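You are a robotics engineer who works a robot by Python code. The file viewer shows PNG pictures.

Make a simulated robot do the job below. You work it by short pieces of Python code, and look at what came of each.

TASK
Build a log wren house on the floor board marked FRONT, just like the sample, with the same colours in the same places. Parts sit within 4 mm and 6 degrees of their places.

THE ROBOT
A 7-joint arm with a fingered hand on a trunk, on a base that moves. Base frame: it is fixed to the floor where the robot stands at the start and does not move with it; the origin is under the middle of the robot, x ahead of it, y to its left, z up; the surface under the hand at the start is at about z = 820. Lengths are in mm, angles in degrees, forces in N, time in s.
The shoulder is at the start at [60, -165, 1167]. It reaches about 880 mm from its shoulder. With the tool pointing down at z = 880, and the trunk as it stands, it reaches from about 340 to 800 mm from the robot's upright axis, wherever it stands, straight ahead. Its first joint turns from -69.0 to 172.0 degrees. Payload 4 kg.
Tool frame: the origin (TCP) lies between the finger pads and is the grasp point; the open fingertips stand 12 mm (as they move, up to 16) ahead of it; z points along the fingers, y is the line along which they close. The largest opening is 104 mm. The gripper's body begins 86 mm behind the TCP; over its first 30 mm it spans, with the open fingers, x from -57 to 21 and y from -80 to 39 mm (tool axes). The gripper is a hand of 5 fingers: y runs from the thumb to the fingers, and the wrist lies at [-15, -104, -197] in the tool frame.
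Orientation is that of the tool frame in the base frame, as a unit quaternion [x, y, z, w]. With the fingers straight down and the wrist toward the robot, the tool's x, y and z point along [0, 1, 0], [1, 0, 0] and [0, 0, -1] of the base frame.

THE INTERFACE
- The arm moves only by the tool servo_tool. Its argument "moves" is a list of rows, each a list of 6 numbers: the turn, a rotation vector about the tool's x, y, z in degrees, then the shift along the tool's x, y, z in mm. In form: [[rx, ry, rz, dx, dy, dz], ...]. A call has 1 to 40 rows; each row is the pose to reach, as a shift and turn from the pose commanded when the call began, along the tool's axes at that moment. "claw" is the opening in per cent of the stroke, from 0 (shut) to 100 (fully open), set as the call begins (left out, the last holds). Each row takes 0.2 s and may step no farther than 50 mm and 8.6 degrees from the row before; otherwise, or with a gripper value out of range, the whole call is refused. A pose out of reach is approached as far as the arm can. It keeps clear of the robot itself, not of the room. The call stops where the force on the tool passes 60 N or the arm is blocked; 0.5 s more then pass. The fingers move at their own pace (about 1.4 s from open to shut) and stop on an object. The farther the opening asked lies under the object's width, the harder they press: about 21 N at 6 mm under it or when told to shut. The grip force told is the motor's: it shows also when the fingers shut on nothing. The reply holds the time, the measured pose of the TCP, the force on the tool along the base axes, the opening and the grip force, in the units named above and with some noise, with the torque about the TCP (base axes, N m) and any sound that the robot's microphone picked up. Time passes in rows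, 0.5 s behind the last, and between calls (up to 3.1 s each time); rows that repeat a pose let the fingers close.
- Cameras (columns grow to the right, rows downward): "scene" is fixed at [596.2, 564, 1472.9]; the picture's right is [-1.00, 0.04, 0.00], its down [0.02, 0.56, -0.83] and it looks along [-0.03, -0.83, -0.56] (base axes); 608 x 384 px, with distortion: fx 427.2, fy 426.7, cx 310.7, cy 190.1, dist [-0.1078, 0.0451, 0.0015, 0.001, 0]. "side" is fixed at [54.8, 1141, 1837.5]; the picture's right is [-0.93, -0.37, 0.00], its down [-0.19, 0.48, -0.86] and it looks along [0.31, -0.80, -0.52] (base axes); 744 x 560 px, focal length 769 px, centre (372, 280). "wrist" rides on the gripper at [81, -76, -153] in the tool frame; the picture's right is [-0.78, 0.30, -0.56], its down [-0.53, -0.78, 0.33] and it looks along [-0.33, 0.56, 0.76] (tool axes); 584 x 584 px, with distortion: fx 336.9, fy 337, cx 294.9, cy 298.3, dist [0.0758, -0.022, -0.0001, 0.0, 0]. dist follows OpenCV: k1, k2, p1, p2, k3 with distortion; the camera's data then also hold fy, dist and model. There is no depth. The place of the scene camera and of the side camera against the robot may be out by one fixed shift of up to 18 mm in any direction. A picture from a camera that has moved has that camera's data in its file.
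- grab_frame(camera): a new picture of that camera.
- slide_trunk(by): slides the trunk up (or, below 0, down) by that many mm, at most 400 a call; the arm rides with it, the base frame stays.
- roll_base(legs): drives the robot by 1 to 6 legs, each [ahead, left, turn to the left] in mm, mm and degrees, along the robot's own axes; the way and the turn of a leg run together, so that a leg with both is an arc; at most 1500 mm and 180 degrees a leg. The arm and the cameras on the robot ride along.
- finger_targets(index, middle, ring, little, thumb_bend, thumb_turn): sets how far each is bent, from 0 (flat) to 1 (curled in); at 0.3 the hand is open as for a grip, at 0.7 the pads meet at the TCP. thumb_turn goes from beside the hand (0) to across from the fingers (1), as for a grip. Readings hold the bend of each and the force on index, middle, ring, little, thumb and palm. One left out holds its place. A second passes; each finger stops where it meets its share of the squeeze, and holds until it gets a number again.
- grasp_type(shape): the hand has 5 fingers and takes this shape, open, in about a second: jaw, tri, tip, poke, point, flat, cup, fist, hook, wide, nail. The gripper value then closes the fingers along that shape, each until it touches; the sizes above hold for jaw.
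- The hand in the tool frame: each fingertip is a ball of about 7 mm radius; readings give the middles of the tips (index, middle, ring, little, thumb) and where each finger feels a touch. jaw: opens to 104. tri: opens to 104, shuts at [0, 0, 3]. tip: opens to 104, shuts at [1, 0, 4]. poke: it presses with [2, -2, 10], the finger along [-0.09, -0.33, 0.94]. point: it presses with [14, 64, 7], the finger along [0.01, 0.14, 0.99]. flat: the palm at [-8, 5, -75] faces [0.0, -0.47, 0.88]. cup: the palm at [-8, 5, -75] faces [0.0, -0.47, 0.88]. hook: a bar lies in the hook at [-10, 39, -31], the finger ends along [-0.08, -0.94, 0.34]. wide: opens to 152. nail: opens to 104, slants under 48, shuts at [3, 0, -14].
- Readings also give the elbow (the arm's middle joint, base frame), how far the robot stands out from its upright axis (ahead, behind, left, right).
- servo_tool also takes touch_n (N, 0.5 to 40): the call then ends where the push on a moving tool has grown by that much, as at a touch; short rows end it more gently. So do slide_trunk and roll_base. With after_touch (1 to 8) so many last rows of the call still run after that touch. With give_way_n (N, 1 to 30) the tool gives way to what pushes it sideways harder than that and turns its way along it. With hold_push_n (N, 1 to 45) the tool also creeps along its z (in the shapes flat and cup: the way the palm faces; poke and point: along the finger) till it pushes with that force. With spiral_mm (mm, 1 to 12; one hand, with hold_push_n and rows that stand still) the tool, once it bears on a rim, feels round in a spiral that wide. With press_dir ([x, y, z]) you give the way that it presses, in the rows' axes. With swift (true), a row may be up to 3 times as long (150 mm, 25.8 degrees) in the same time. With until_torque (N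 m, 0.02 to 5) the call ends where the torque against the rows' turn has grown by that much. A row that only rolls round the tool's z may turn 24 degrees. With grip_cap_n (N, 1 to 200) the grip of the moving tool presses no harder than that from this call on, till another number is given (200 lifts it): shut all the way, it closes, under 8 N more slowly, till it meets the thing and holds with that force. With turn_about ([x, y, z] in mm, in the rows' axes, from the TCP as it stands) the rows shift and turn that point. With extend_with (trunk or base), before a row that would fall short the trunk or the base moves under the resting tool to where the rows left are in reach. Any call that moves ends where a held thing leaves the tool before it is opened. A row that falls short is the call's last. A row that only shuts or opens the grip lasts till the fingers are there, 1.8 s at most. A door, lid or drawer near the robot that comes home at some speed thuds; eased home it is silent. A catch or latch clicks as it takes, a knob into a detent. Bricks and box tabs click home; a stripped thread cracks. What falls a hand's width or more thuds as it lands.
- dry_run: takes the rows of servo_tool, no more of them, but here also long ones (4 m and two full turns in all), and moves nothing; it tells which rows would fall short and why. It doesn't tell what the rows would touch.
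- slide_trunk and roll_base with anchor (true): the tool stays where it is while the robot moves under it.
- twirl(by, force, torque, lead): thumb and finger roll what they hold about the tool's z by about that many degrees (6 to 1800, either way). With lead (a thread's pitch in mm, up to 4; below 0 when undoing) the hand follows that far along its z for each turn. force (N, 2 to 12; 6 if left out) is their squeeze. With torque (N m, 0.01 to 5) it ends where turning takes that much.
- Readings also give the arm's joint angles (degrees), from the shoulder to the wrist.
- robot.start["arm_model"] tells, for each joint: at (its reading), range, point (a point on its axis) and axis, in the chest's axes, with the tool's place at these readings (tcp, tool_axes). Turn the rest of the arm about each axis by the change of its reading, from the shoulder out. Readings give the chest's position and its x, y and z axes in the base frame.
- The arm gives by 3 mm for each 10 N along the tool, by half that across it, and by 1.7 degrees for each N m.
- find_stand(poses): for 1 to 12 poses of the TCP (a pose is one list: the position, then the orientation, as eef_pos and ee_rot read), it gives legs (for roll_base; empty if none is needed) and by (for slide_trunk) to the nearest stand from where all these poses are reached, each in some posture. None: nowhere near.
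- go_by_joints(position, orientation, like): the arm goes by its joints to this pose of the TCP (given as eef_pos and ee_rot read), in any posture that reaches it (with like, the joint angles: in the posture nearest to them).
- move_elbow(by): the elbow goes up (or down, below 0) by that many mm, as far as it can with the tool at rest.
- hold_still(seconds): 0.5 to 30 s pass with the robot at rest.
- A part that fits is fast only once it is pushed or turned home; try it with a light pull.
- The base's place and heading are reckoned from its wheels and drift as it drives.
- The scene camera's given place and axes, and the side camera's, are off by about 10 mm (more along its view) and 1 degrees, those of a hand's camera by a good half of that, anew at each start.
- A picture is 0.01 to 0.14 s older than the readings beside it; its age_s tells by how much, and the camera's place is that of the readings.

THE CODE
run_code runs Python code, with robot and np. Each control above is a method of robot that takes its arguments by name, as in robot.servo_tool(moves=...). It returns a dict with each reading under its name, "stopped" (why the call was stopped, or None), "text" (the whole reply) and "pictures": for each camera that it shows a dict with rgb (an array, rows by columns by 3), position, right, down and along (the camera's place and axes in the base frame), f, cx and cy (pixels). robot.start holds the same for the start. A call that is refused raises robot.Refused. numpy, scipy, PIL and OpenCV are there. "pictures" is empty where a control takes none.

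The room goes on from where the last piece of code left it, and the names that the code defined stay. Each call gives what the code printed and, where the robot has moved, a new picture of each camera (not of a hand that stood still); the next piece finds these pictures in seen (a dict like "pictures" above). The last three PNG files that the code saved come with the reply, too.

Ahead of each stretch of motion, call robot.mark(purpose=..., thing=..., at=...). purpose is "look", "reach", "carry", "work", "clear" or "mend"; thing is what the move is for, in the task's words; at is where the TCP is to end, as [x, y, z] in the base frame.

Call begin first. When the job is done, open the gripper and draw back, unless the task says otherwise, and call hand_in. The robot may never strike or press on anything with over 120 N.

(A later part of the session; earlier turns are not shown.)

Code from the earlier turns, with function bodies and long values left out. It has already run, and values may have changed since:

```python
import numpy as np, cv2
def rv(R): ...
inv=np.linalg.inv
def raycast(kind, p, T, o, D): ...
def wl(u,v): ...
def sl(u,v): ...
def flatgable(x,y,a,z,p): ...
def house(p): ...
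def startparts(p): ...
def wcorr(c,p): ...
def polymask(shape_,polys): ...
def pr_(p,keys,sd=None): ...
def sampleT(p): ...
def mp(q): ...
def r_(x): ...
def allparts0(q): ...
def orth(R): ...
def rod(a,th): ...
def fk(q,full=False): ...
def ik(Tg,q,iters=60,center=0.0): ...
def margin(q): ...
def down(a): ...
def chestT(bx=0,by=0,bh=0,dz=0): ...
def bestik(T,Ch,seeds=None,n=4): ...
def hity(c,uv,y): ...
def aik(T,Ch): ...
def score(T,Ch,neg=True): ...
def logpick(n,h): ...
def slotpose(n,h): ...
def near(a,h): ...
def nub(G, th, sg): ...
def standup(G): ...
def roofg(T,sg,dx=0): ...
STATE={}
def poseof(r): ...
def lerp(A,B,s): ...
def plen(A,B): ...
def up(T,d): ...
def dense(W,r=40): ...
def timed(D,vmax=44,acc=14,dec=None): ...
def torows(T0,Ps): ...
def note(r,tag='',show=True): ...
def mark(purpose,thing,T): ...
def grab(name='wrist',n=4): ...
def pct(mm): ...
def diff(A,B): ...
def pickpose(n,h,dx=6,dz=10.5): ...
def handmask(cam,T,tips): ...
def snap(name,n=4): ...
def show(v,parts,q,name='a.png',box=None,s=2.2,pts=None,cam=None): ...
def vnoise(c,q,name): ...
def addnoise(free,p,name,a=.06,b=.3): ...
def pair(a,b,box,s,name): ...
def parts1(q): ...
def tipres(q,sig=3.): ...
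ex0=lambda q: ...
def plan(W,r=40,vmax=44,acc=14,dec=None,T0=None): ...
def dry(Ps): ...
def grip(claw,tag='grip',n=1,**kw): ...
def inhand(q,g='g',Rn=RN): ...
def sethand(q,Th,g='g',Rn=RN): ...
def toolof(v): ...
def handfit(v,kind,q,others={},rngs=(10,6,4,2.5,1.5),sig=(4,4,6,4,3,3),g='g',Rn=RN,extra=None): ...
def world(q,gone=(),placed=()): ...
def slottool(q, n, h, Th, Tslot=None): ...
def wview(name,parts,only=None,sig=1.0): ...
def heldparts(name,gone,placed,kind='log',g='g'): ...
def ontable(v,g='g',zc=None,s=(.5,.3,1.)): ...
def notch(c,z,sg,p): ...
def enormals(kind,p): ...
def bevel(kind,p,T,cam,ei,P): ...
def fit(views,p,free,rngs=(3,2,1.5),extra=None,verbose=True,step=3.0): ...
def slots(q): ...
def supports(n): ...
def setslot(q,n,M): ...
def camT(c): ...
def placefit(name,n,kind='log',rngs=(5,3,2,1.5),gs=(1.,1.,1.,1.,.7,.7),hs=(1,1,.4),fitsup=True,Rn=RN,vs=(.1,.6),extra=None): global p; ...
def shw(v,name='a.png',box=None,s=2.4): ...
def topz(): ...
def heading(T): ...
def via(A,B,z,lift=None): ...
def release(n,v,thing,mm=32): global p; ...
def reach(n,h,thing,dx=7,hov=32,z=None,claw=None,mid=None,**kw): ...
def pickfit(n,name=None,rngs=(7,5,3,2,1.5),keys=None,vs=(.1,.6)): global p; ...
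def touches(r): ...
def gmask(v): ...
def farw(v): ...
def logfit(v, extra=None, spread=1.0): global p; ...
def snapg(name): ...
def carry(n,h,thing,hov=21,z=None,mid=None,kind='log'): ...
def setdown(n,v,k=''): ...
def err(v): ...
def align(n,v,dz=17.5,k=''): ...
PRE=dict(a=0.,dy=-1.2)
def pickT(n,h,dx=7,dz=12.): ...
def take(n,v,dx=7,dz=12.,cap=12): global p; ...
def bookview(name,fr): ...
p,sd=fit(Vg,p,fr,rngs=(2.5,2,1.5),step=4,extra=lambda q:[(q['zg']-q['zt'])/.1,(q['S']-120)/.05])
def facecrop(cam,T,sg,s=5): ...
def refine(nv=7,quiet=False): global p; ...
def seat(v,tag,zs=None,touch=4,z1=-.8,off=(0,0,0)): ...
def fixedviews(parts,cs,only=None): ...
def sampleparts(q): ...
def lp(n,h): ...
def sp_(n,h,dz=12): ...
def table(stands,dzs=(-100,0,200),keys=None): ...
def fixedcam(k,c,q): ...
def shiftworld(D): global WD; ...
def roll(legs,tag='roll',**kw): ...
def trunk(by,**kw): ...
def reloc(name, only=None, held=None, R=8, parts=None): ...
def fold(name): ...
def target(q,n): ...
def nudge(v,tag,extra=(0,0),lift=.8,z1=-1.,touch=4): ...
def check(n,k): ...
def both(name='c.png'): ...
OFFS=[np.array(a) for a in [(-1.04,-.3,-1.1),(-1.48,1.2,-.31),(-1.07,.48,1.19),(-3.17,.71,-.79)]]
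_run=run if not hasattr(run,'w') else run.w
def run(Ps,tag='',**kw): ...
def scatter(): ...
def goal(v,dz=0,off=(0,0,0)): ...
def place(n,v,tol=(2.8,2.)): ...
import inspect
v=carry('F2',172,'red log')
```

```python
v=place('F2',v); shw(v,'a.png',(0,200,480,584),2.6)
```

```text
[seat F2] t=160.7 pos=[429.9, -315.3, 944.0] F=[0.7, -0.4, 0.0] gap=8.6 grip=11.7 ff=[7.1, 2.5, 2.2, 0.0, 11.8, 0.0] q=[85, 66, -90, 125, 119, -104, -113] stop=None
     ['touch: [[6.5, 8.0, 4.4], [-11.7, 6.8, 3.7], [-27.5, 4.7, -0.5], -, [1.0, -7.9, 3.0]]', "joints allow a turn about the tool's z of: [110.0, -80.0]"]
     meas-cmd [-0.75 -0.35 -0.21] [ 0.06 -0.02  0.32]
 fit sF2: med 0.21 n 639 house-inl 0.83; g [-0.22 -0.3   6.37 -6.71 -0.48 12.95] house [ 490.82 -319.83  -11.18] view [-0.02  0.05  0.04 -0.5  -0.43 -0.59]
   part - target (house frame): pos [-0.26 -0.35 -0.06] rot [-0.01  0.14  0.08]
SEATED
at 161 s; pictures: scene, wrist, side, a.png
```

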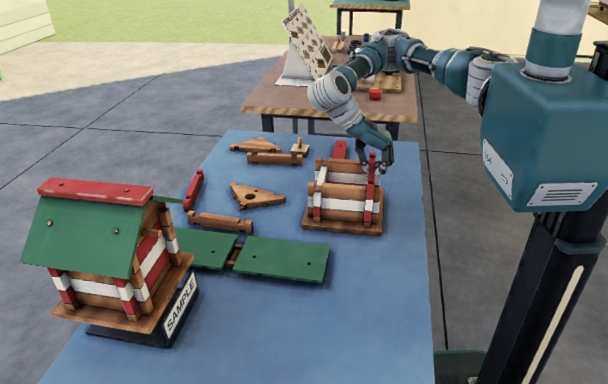

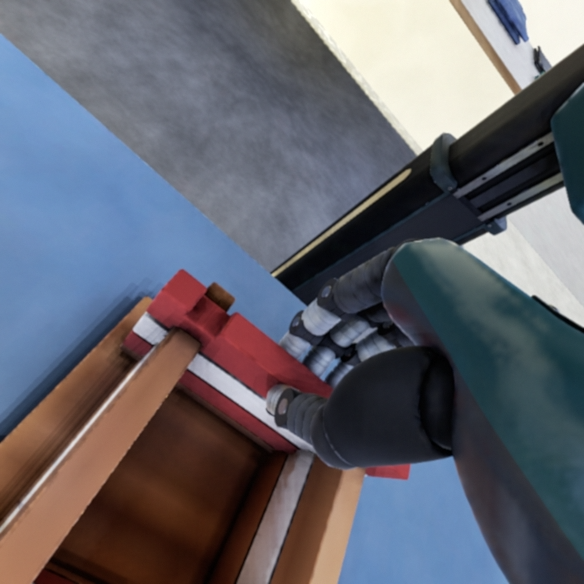

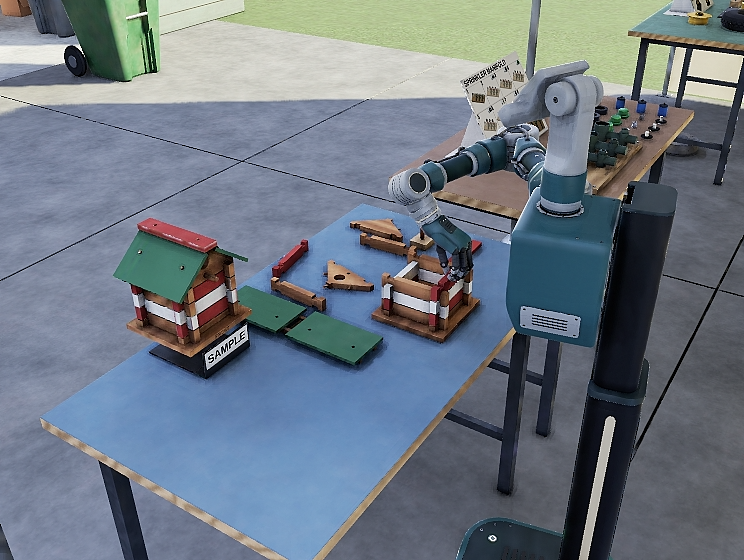

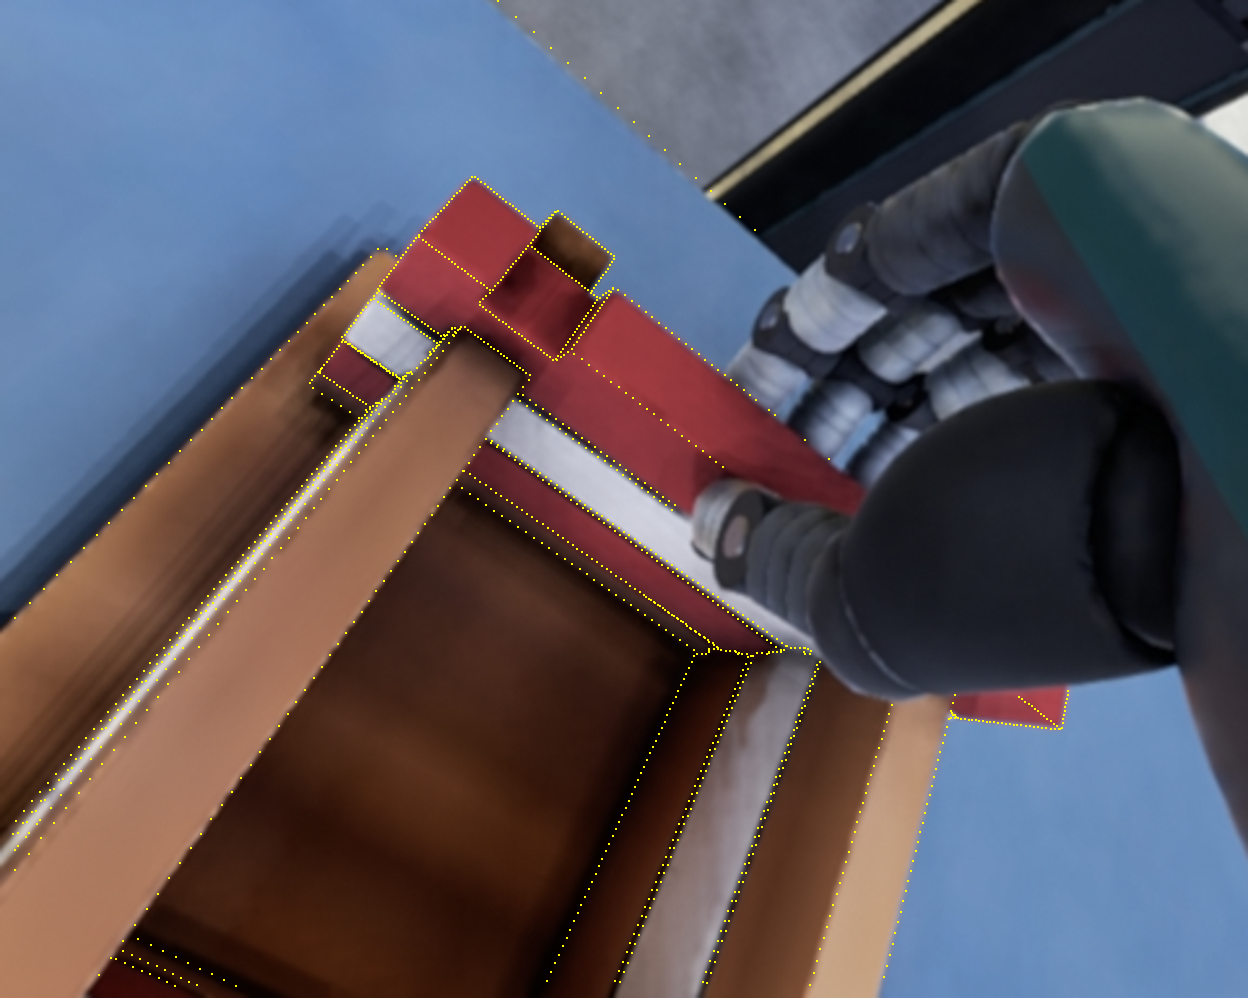

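```python
release('F2',v,'red log',32)
print(heading(STATE['T']),[round(p['Rfar'+k],1) for k in 'xya'])
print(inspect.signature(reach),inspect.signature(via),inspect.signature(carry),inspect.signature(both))
both()
```

```text
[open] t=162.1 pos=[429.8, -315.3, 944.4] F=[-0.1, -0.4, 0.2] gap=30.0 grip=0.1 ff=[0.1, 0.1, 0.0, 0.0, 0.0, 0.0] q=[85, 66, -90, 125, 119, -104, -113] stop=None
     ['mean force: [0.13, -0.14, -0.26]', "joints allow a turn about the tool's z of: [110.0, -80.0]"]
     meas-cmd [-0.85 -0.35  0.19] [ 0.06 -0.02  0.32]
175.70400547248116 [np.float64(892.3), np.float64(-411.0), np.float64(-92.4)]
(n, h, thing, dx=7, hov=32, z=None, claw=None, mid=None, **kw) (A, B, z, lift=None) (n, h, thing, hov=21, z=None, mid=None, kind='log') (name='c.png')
at 162 s; pictures: scene, wrist, side, c.png
```

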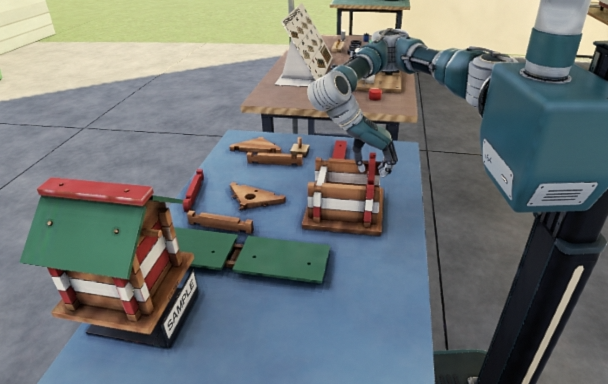

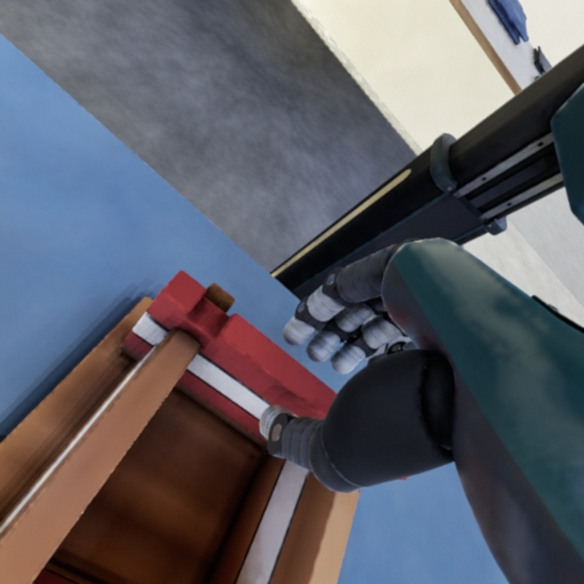

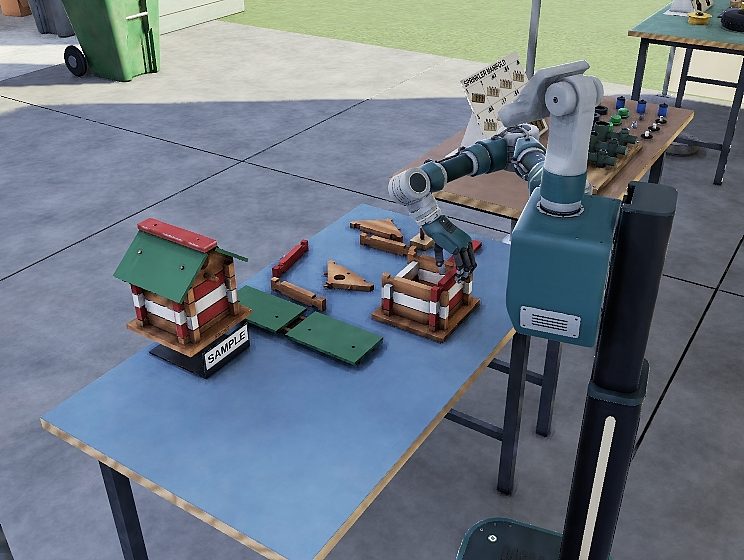

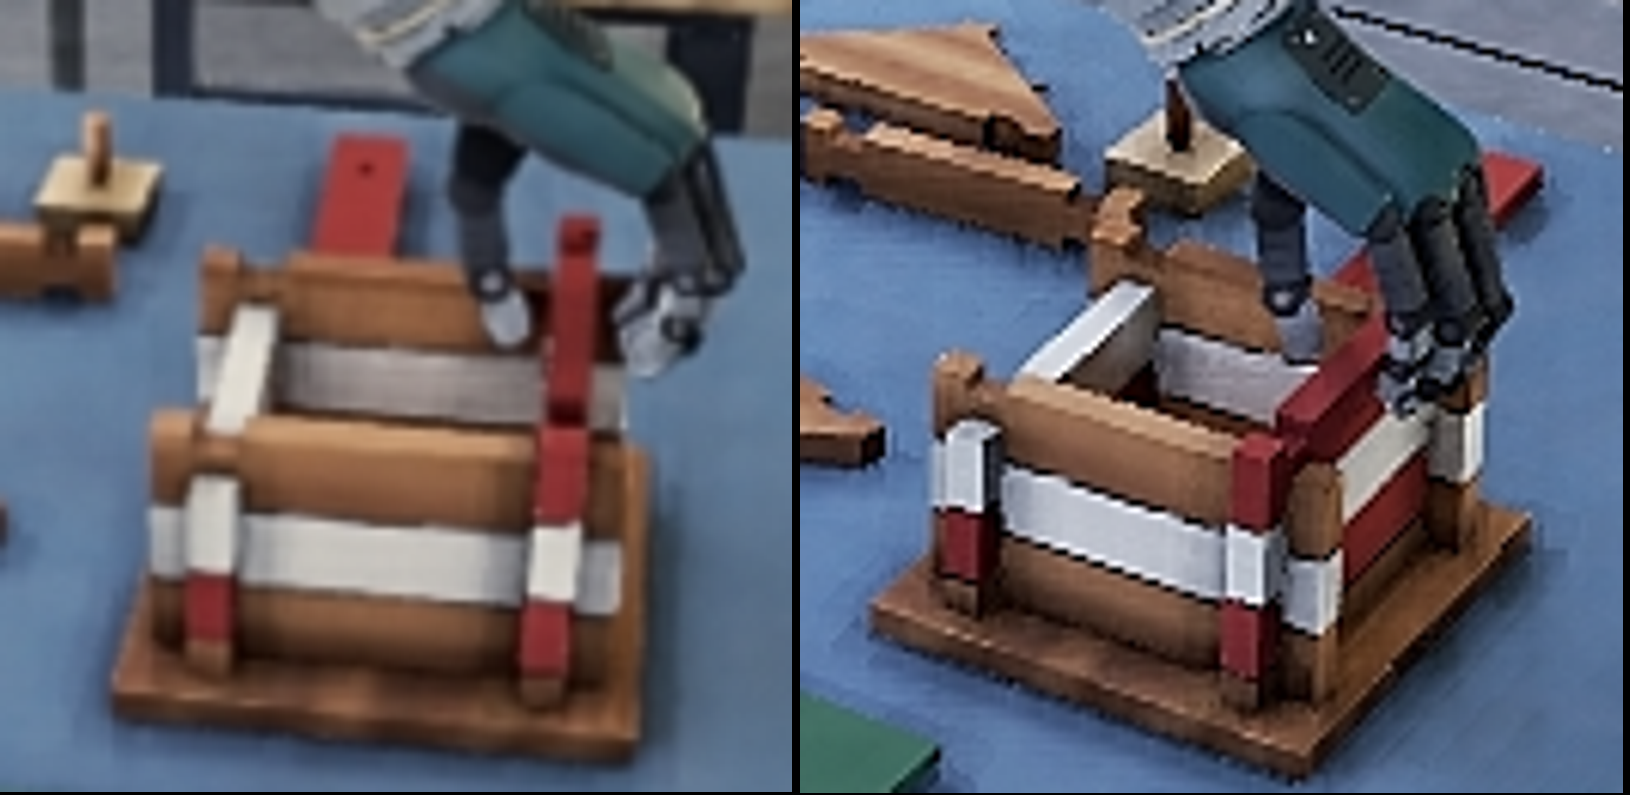

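```python
v=reach('Rfar',-3,'red log')
if v is not None: shw(v,'a.png',None,2.0)
```

```text
[hover Rfar] t=168.8 pos=[891.7, -403.0, 880.8] F=[-0.2, -0.2, -0.2] gap=30.5 grip=0.1 ff=[0.1, 0.0, 0.1, 0.0, 0.0, 0.0] q=[88, 38, -105, 51, 88, -40, 17] stop=None
     ["joints allow a turn about the tool's z of: [70.0, -30.0]"]
     meas-cmd [-0.4   1.03  0.39] [ 0.   -0.16  0.07]
 fit hRfar: med 0.23; Rfar moved by [ 0.33  0.2  -0.19] inliers 200 / 225 house [ 490.82 -319.83  -11.18] view [-0.08  0.04 -0.01 -0.45 -0.84  0.12]
at 169 s; pictures: scene, wrist, side, a.png
```

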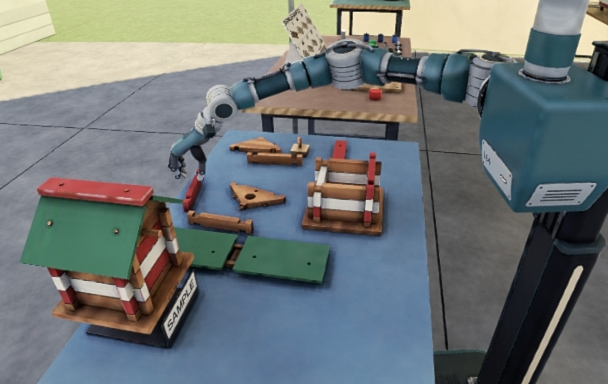

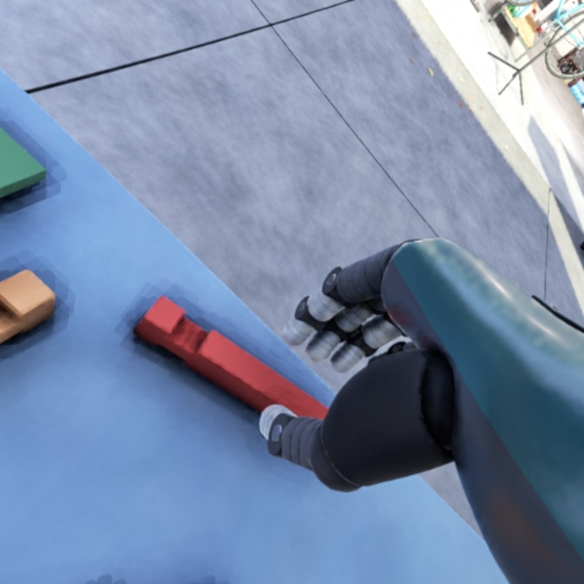

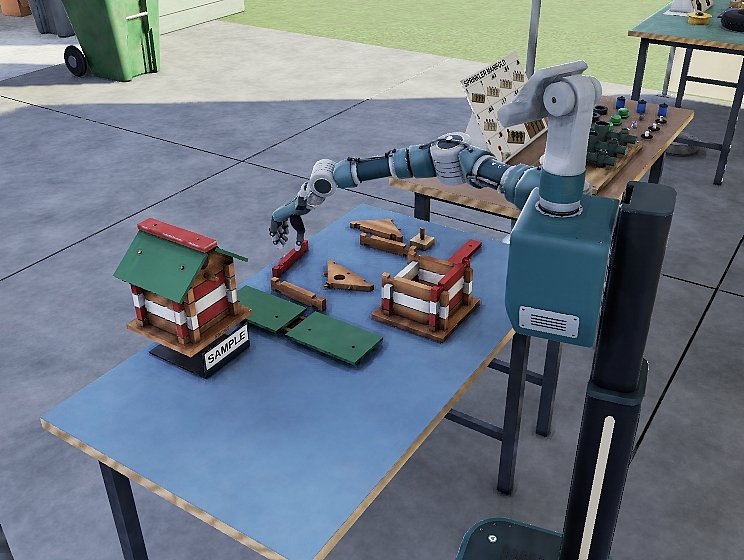

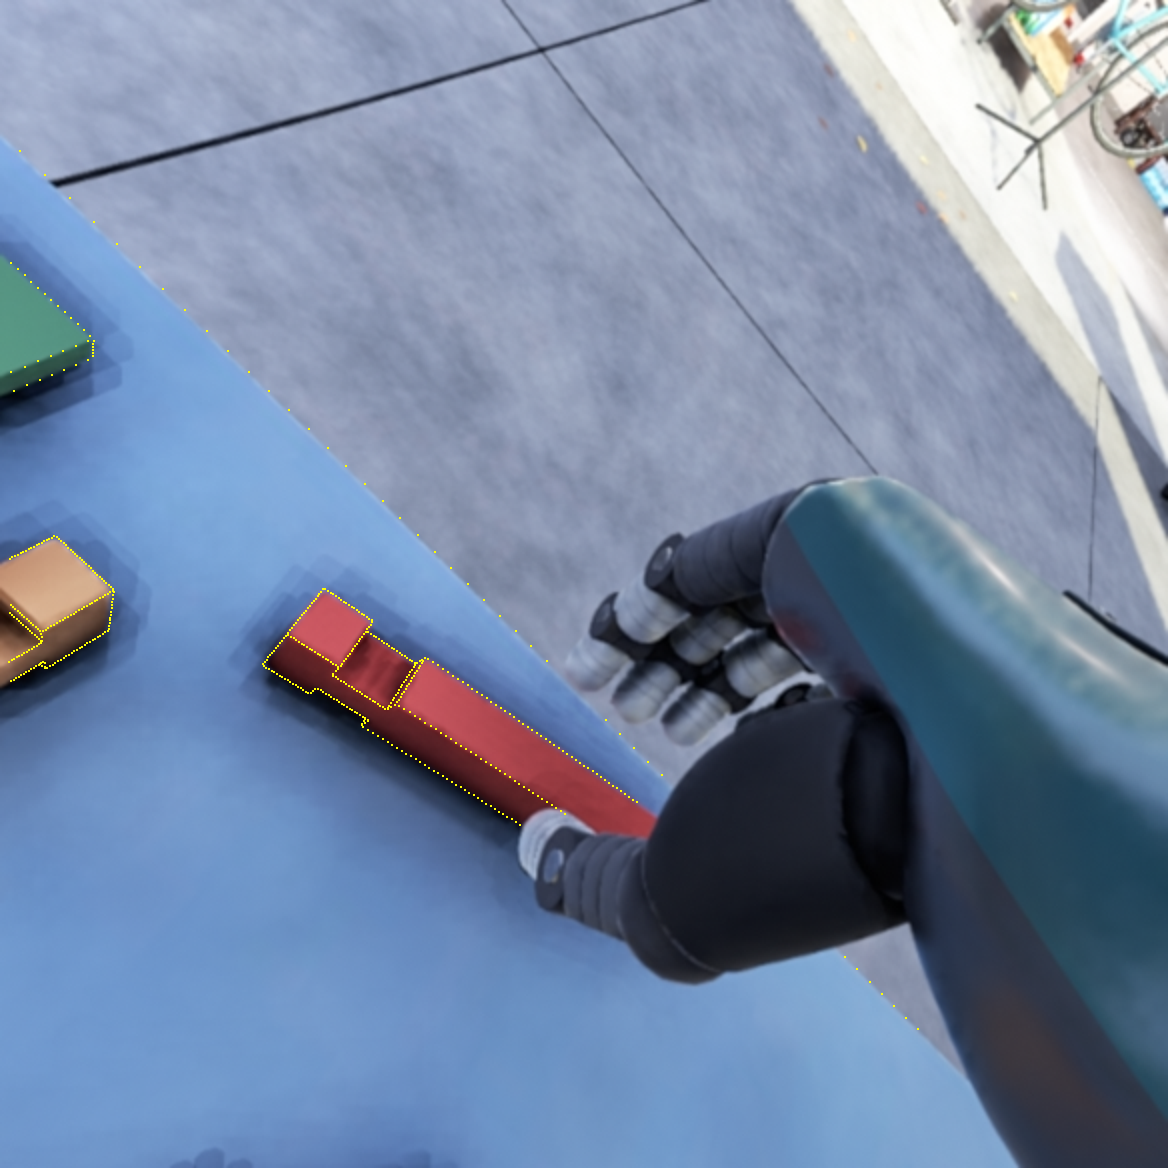

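```python
w=take('Rfar',v)
Ch=chestT(137.6,-98,0,0)
for h in(-12,168):
    Tp=slottool(p,'K2',h,inhand(p),house(p)@target(p,'K2'))
    print(h,heading(Tp),[ (round(s[0],1),s[1].round()) for s in [score(up(Tp,d),Ch) for d in(0,20,50)]])
    Ps=plan(via(STATE['cmd'],up(Tp,20),Tp[2,3]+55)+[Tp],r=30,dec=9); print(len(Ps),dry(Ps[:40])[:400])
```

```text
[down Rfar] t=170.0 pos=[893.1, -404.4, 848.0] F=[0.1, -0.8, 0.8] gap=30.5 grip=0.0 ff=[0.1, 0.0, 0.0, 0.0, 0.1, 0.1] q=[85, 36, -106, 48, 90, -36, 16] stop=None
     ["joints allow a turn about the tool's z of: [70.0, -30.0]"]
     meas-cmd [-0.24  0.31 -1.  ] [0.1  0.03 0.23]
[grip] t=171.5 pos=[892.8, -404.9, 848.1] F=[0.0, 1.0, 1.0] gap=7.1 grip=11.2 ff=[8.6, 2.6, 2.5, 0.0, 13.7, 0.0] q=[85, 36, -106, 48, 90, -36, 16] stop=None
     ['mean force: [-0.17, -0.07, 0.63]', 'touch: [[6.7, 7.4, 5.3], [-9.9, 4.8, 3.6], [-28.1, 3.4, 1.5], -, [-0.6, -9.8, 5.0]]', "joints allow a turn about the tool's z of: [70.0, -30.0]"]
     meas-cmd [-0.54 -0.19 -0.9 ] [ 0.1  -0.14  0.23]
  in hand [-0.26 -0.12  4.1  -6.3  -1.96 12.01] inl 233 / 265 touch yaw 3.6 y -2.6
-12 -6.764351498058348 [(np.float64(3.3), array([ 123.,   78., -132.,  141.,   50.,  -67.,   78.])), (np.float64(3.1), array([ 130.,   78., -135.,  141.,   55.,  -68.,   76.])), (np.float64(3.3), array([ 139.,   77., -137.,  141.,   62.,  -70.,   74.]))]
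16 every row is in reach
fingertips at the last pose, as now bent (base frame): [[563.0, -320.0, 938.0], [561.0, -337.0, 939.0], [557.0, -354.0, 942.0], [552.0, -369.0, 955.0], [536.0, -323.0, 939.0]]
168 173.23564850194165 [(np.float64(17.3), array([ 112.,   52., -125.,   99.,  127.,  -98., -135.])), (np.float64(15.6), array([ 115.,   52., -125.,   99.,  129.,  -99., -135.])), (np.float64(13.0), array([ 124.,   48., -134.,   99.,  135.,  -99., -137.]))]
30 every row is in reach
fingertips at the last pose, as now bent (base frame): [[534.0, -343.0, 938.0], [536.0, -326.0, 939.0], [540.0, -309.0, 942.0], [545.0, -294.0, 955.0], [560.0, -340.0, 939.0]]
at 172 s; pictures: scene, wrist, side
```

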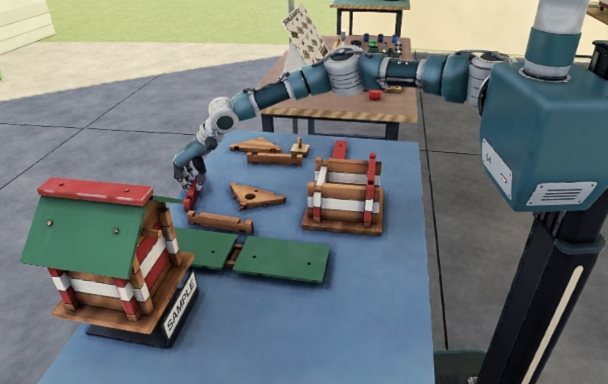

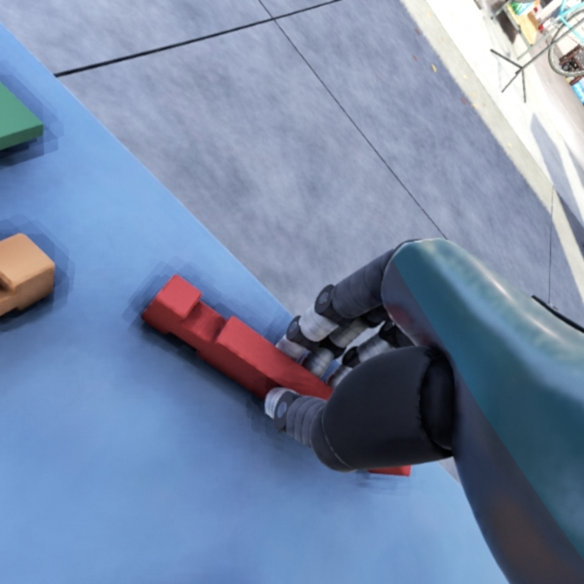

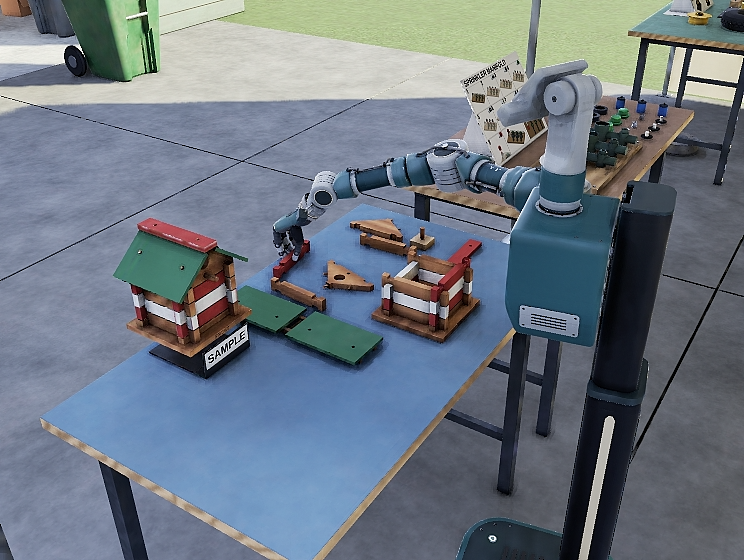

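```python
v=carry('K2',-12,'red log')
if v is not None: shw(v,'a.png',(0,150,480,584),2.5)
```

```text
[hover K2] t=175.8 pos=[551.0, -326.1, 962.7] F=[-0.4, -0.4, -0.7] gap=6.8 grip=11.9 ff=[7.7, 2.4, 2.7, 0.1, 12.9, 0.0] q=[110, 79, -113, 141, 54, -73, 75] stop=None
     ['touch: [[6.7, 7.0, 5.1], [-10.6, 5.8, 3.8], [-27.1, 3.5, 0.2], -, [0.4, -9.5, 2.2]]', "joints allow a turn about the tool's z of: [90.0, -240.0]"]
     meas-cmd [-1.57 -0.5  -0.66] [0.11 0.15 0.19]
  in hand [-0.13 -1.27  5.5  -6.64 -1.84 12.03] inl 233 / 256 touch yaw 3.6 y -2.3
 fit hK2: med 0.18 n 1719 house-inl 0.74; g [-0.14 -1.25  5.49 -6.64 -1.85 12.03] house [ 490.26 -320.02  -11.23] view [-0.02  0.01  0.1  -0.74 -0.59 -0.04]
   part - target (house frame): pos [-1.25 -0.85 20.19] rot [-1.06  0.38 -1.37]
at 176 s; pictures: scene, wrist, side, a.png
```

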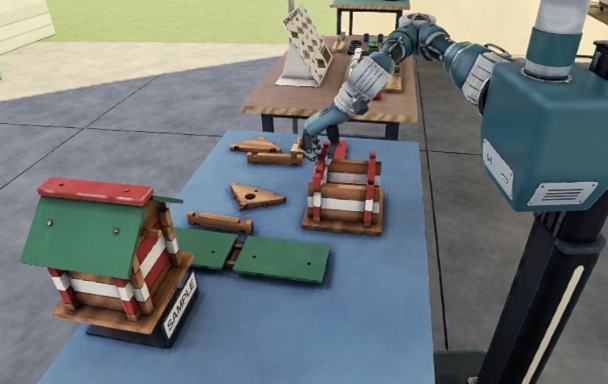

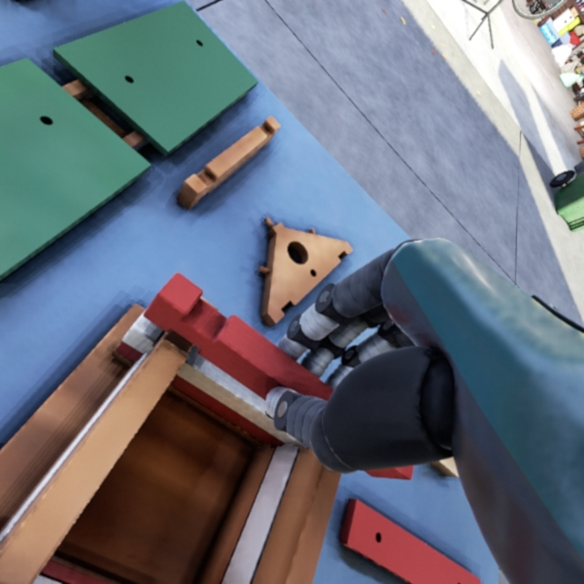

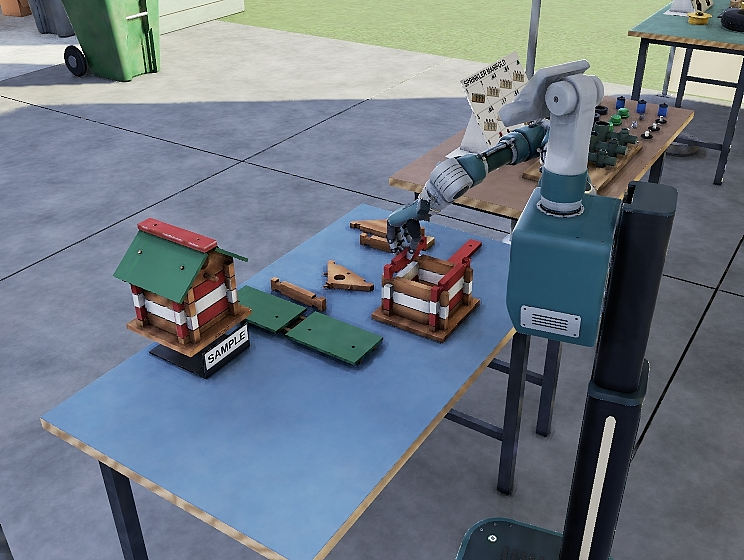

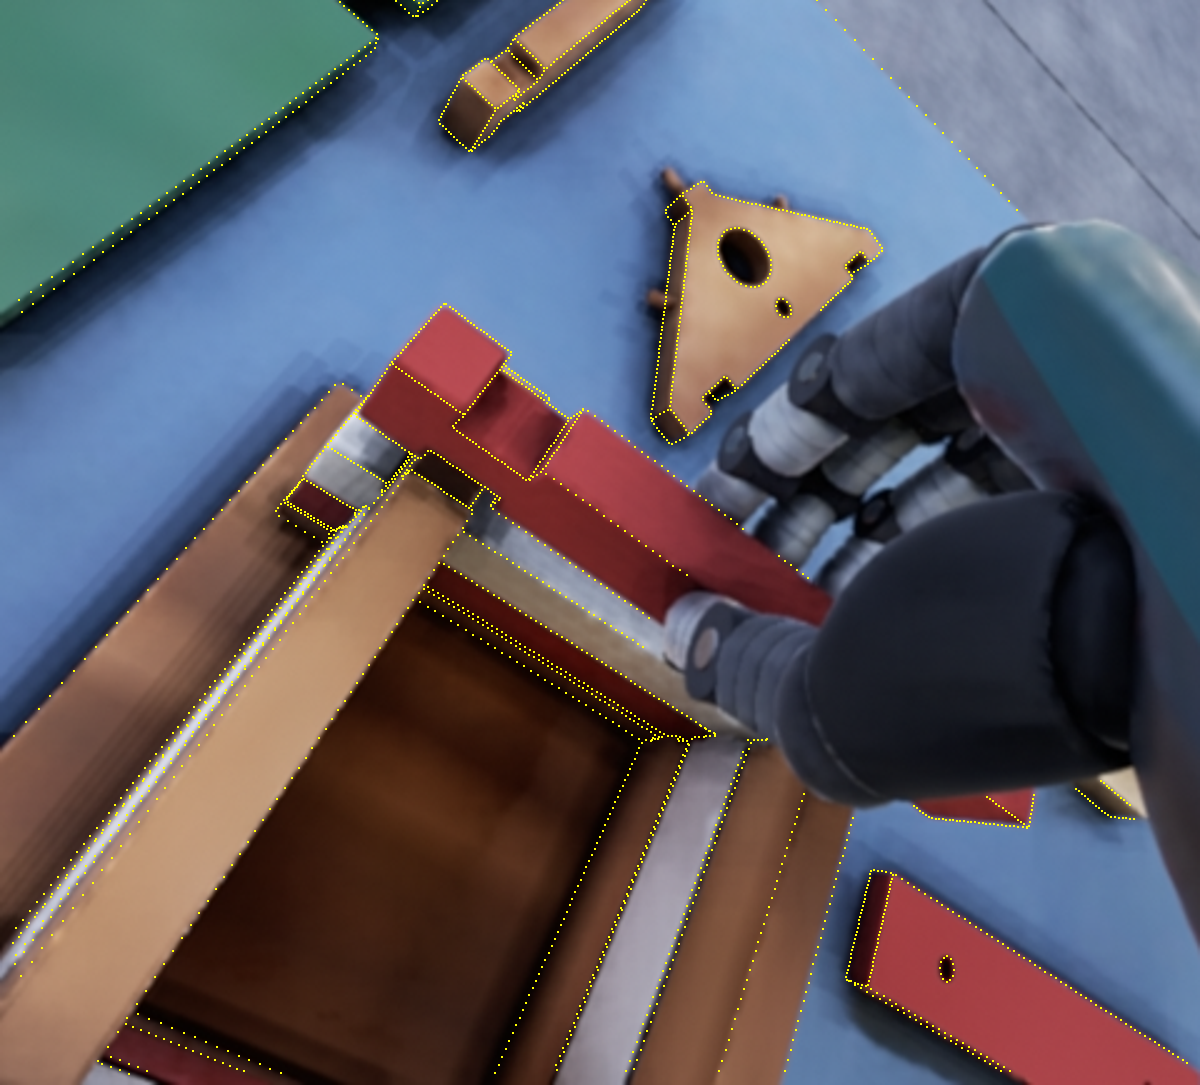

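```python
v=place('K2',v); shw(v,'a.png',(0,200,480,584),2.2)
if v['seated']:
    release('K2',v,'red log',32)
    v=reach('Bfar',74,'brown log')
    if v is not None: shw(v,'b.png',None,2.0)
```

```text
[seat K2] t=177.5 pos=[552.8, -324.1, 943.5] F=[0.8, 0.4, 0.6] gap=6.6 grip=11.8 ff=[7.6, 2.8, 2.5, 0.0, 13.0, 0.0] q=[106, 80, -115, 141, 49, -69, 76] stop=None
     ['touch: [[7.1, 7.2, 4.6], [-10.6, 5.6, 3.1], [-25.4, 3.4, 0.1], -, [-1.6, -10.3, 3.5]]', "joints allow a turn about the tool's z of: [90.0, -240.0]"]
     meas-cmd [-0.48  1.42  1.  ] [ 0.1   0.35 -0.2 ]
 fit sK2: med 0.16 n 1524 house-inl 0.72; g [-0.62 -1.47  4.69 -7.17 -1.89 11.99] house [ 490.27 -320.26  -11.24] view [ 0.07 -0.03  0.06 -1.04  0.47 -0.06]
   part - target (house frame): pos [-0.05 -0.49 -0.88] rot [-0.12 -0.38  0.33]
SEATED
[open] t=179.1 pos=[552.8, -323.8, 943.2] F=[-0.4, 0.9, -0.1] gap=32.0 grip=0.1 ff=[0.1, 0.1, 0.1, 0.1, 0.1, 0.0] q=[106, 80, -115, 141, 49, -69, 76] stop=None
     ['mean force: [-0.11, -0.2, 0.42]', "joints allow a turn about the tool's z of: [90.0, -240.0]"]
     meas-cmd [-0.48  1.72  0.7 ] [ 0.19  0.43 -0.2 ]
[hover Bfar] t=182.7 pos=[792.8, -259.8, 879.2] F=[-1.0, 0.3, 0.5] gap=32.1 grip=0.0 ff=[0.0, 0.0, 0.0, 0.0, 0.0, 0.0] q=[85, 37, -98, 57, 128, -61, -70] stop=None
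     ["joints allow a turn about the tool's z of: [40.0, -30.0]"]
     meas-cmd [ 0.32  0.93 -1.21] [ 0.13  0.1  -0.14]
 fit hBfar: med 0.20; Bfar moved by [-0.36 -0.01 -0.14] inliers 206 / 223 house [ 490.27 -320.26  -11.24] view [-0.09 -0.01 -0.08 -0.58 -1.25 -0.17]
at 183 s; pictures: scene, wrist, side, a.png, b.png
```

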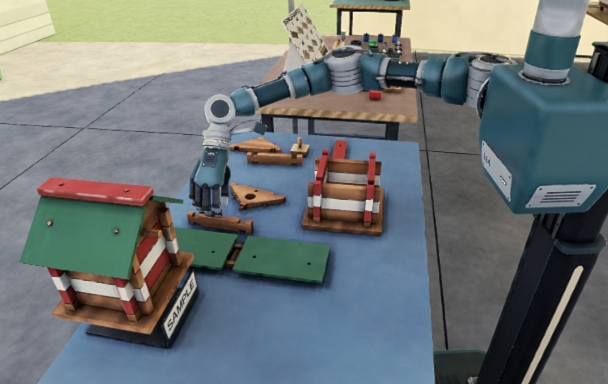

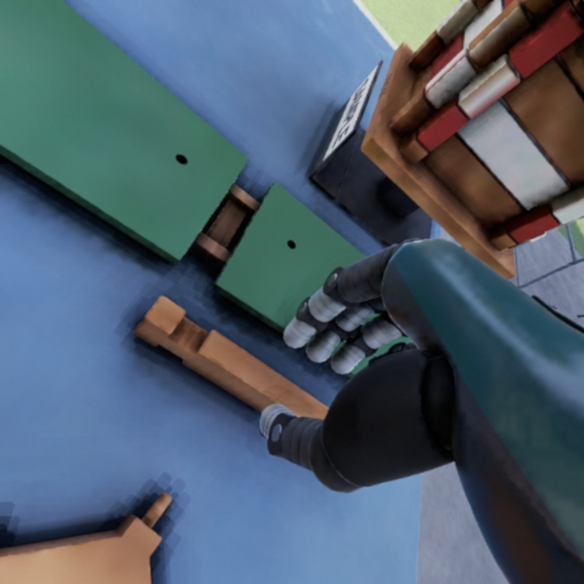

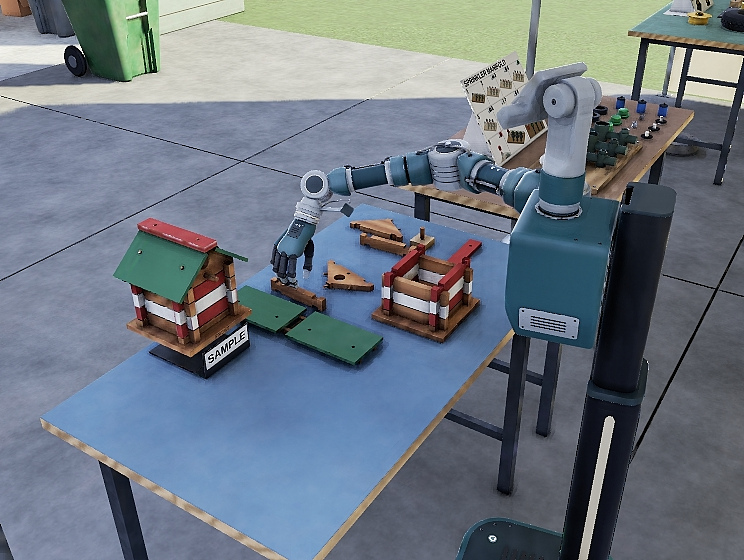

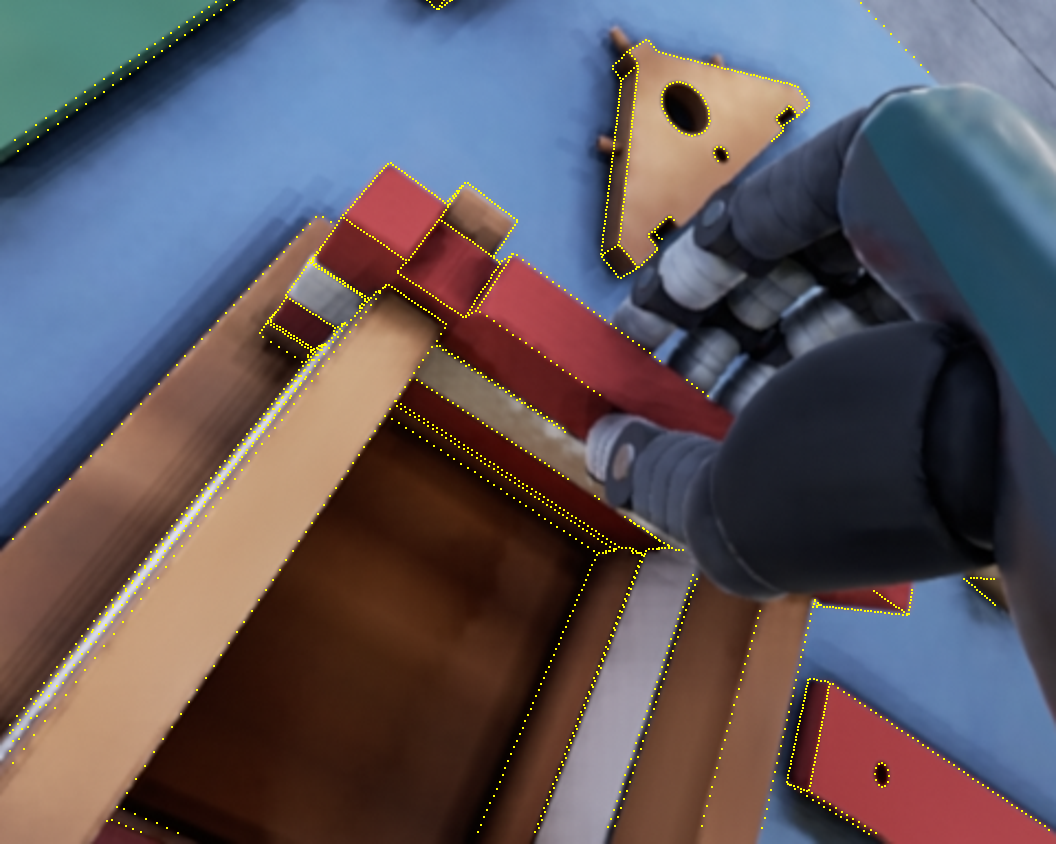

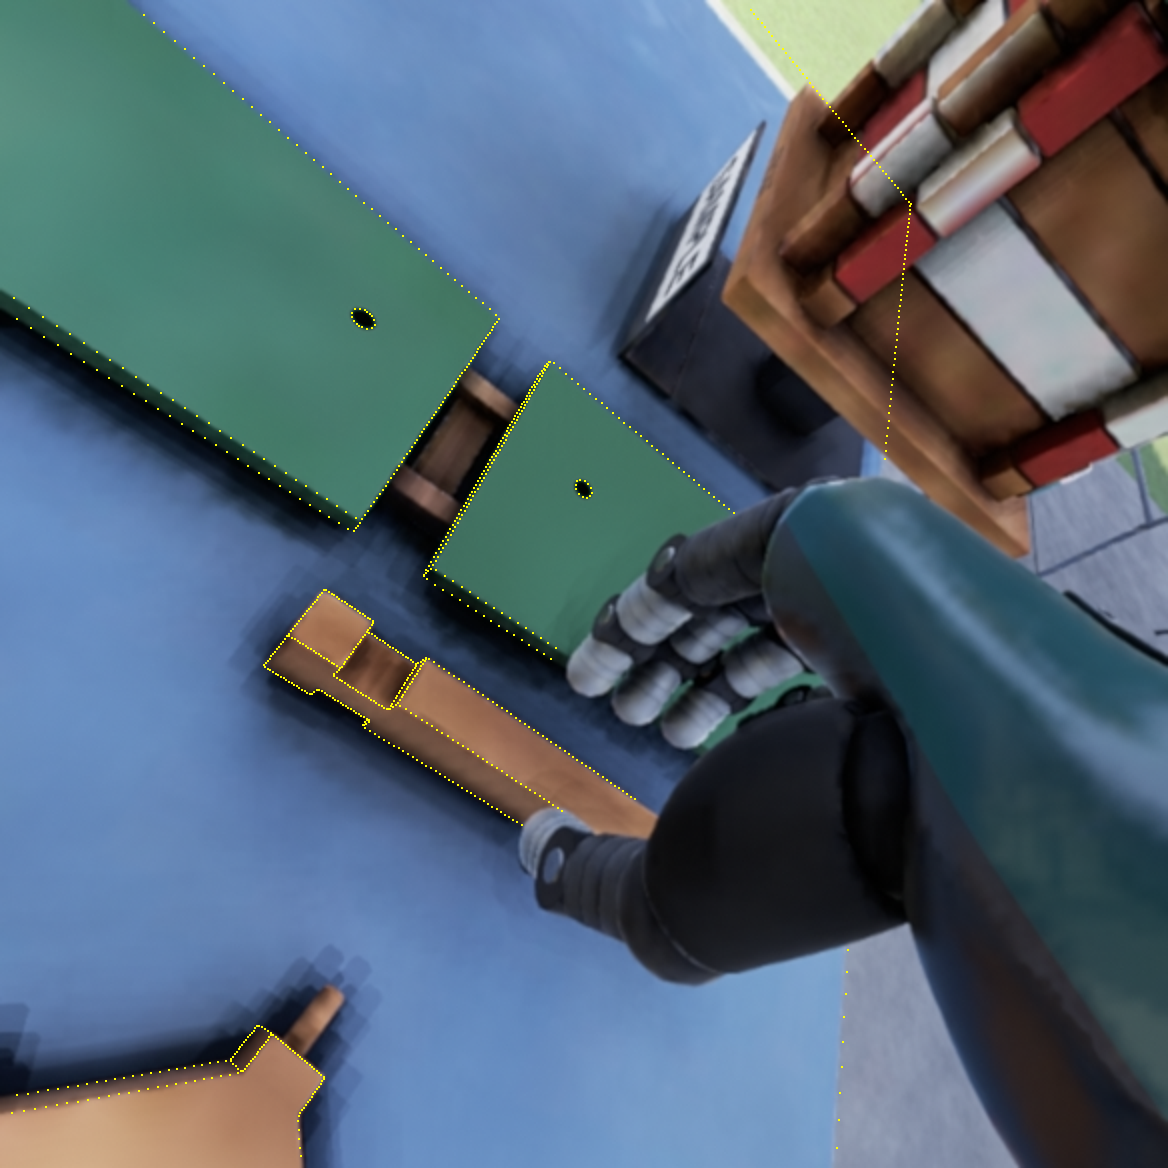

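```python
if v['ok']:
    w=take('Bfar',v)
    v=carry('L3',82,'brown log')
    if v is not None: shw(v,'a.png',(0,150,480,584),2.5)
```

```text
[down Bfar] t=184.0 pos=[793.9, -258.4, 848.4] F=[-0.4, -0.2, 0.6] gap=32.1 grip=0.0 ff=[0.0, 0.0, 0.0, 0.0, 0.0, 0.0] q=[82, 35, -98, 55, 127, -59, -72] stop=None
     ["joints allow a turn about the tool's z of: [40.0, -30.0]"]
     meas-cmd [ 0.13  1.28 -0.97] [ 0.04 -0.    0.03]
[grip] t=185.5 pos=[793.8, -258.8, 848.6] F=[-0.3, -1.4, 0.6] gap=9.5 grip=11.7 ff=[6.4, 2.8, 0.7, 0.0, 10.4, 0.0] q=[82, 35, -98, 55, 127, -59, -72] stop=None
     ['mean force: [0.05, 0.23, 0.26]', 'touch: [[7.5, 9.0, 4.2], [-9.8, 7.0, 3.6], [-26.8, 4.7, -0.4], -, [0.4, -8.4, 3.5]]', "joints allow a turn about the tool's z of: [40.0, -30.0]"]
     meas-cmd [ 0.03  0.88 -0.77] [ 0.04 -0.    0.03]
  in hand [ 1.39  0.51  6.52 -6.85 -1.05 11.86] inl 229 / 260 touch yaw 3.5 y -0.8
[hover L3] t=188.8 pos=[492.8, -258.9, 978.7] F=[-0.5, 0.1, 0.1] gap=10.1 grip=12.5 ff=[7.6, 3.2, 1.2, 0.0, 12.1, 0.0] q=[101, 80, -101, 130, 116, -58, -43] stop=None
     ['touch: [[5.6, 9.2, 4.1], [-10.6, 7.3, 3.4], [-26.6, 5.3, -0.7], -, [-0.6, -7.9, 3.4]]', "joints allow a turn about the tool's z of: [40.0, -170.0]"]
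     meas-cmd [-1.95  1.38  0.02] [-0.06  0.18 -0.12]
  in hand [ 0.63 -0.86  7.18 -7.59 -0.8  12.  ] inl 227 / 249 touch yaw 6.1 y -0.7
 fit hL3: med 0.27 n 851 house-inl 0.74; g [ 0.62 -0.86  7.18 -7.6  -0.8  12.  ] house [ 490.38 -320.3   -11.26] view [-0.02  0.05  0.02 -0.38 -0.03 -0.28]
   part - target (house frame): pos [-0.91 -0.32 19.94] rot [ 0.71 -1.09 -0.76]
at 189 s; pictures: scene, wrist, side, a.png
```

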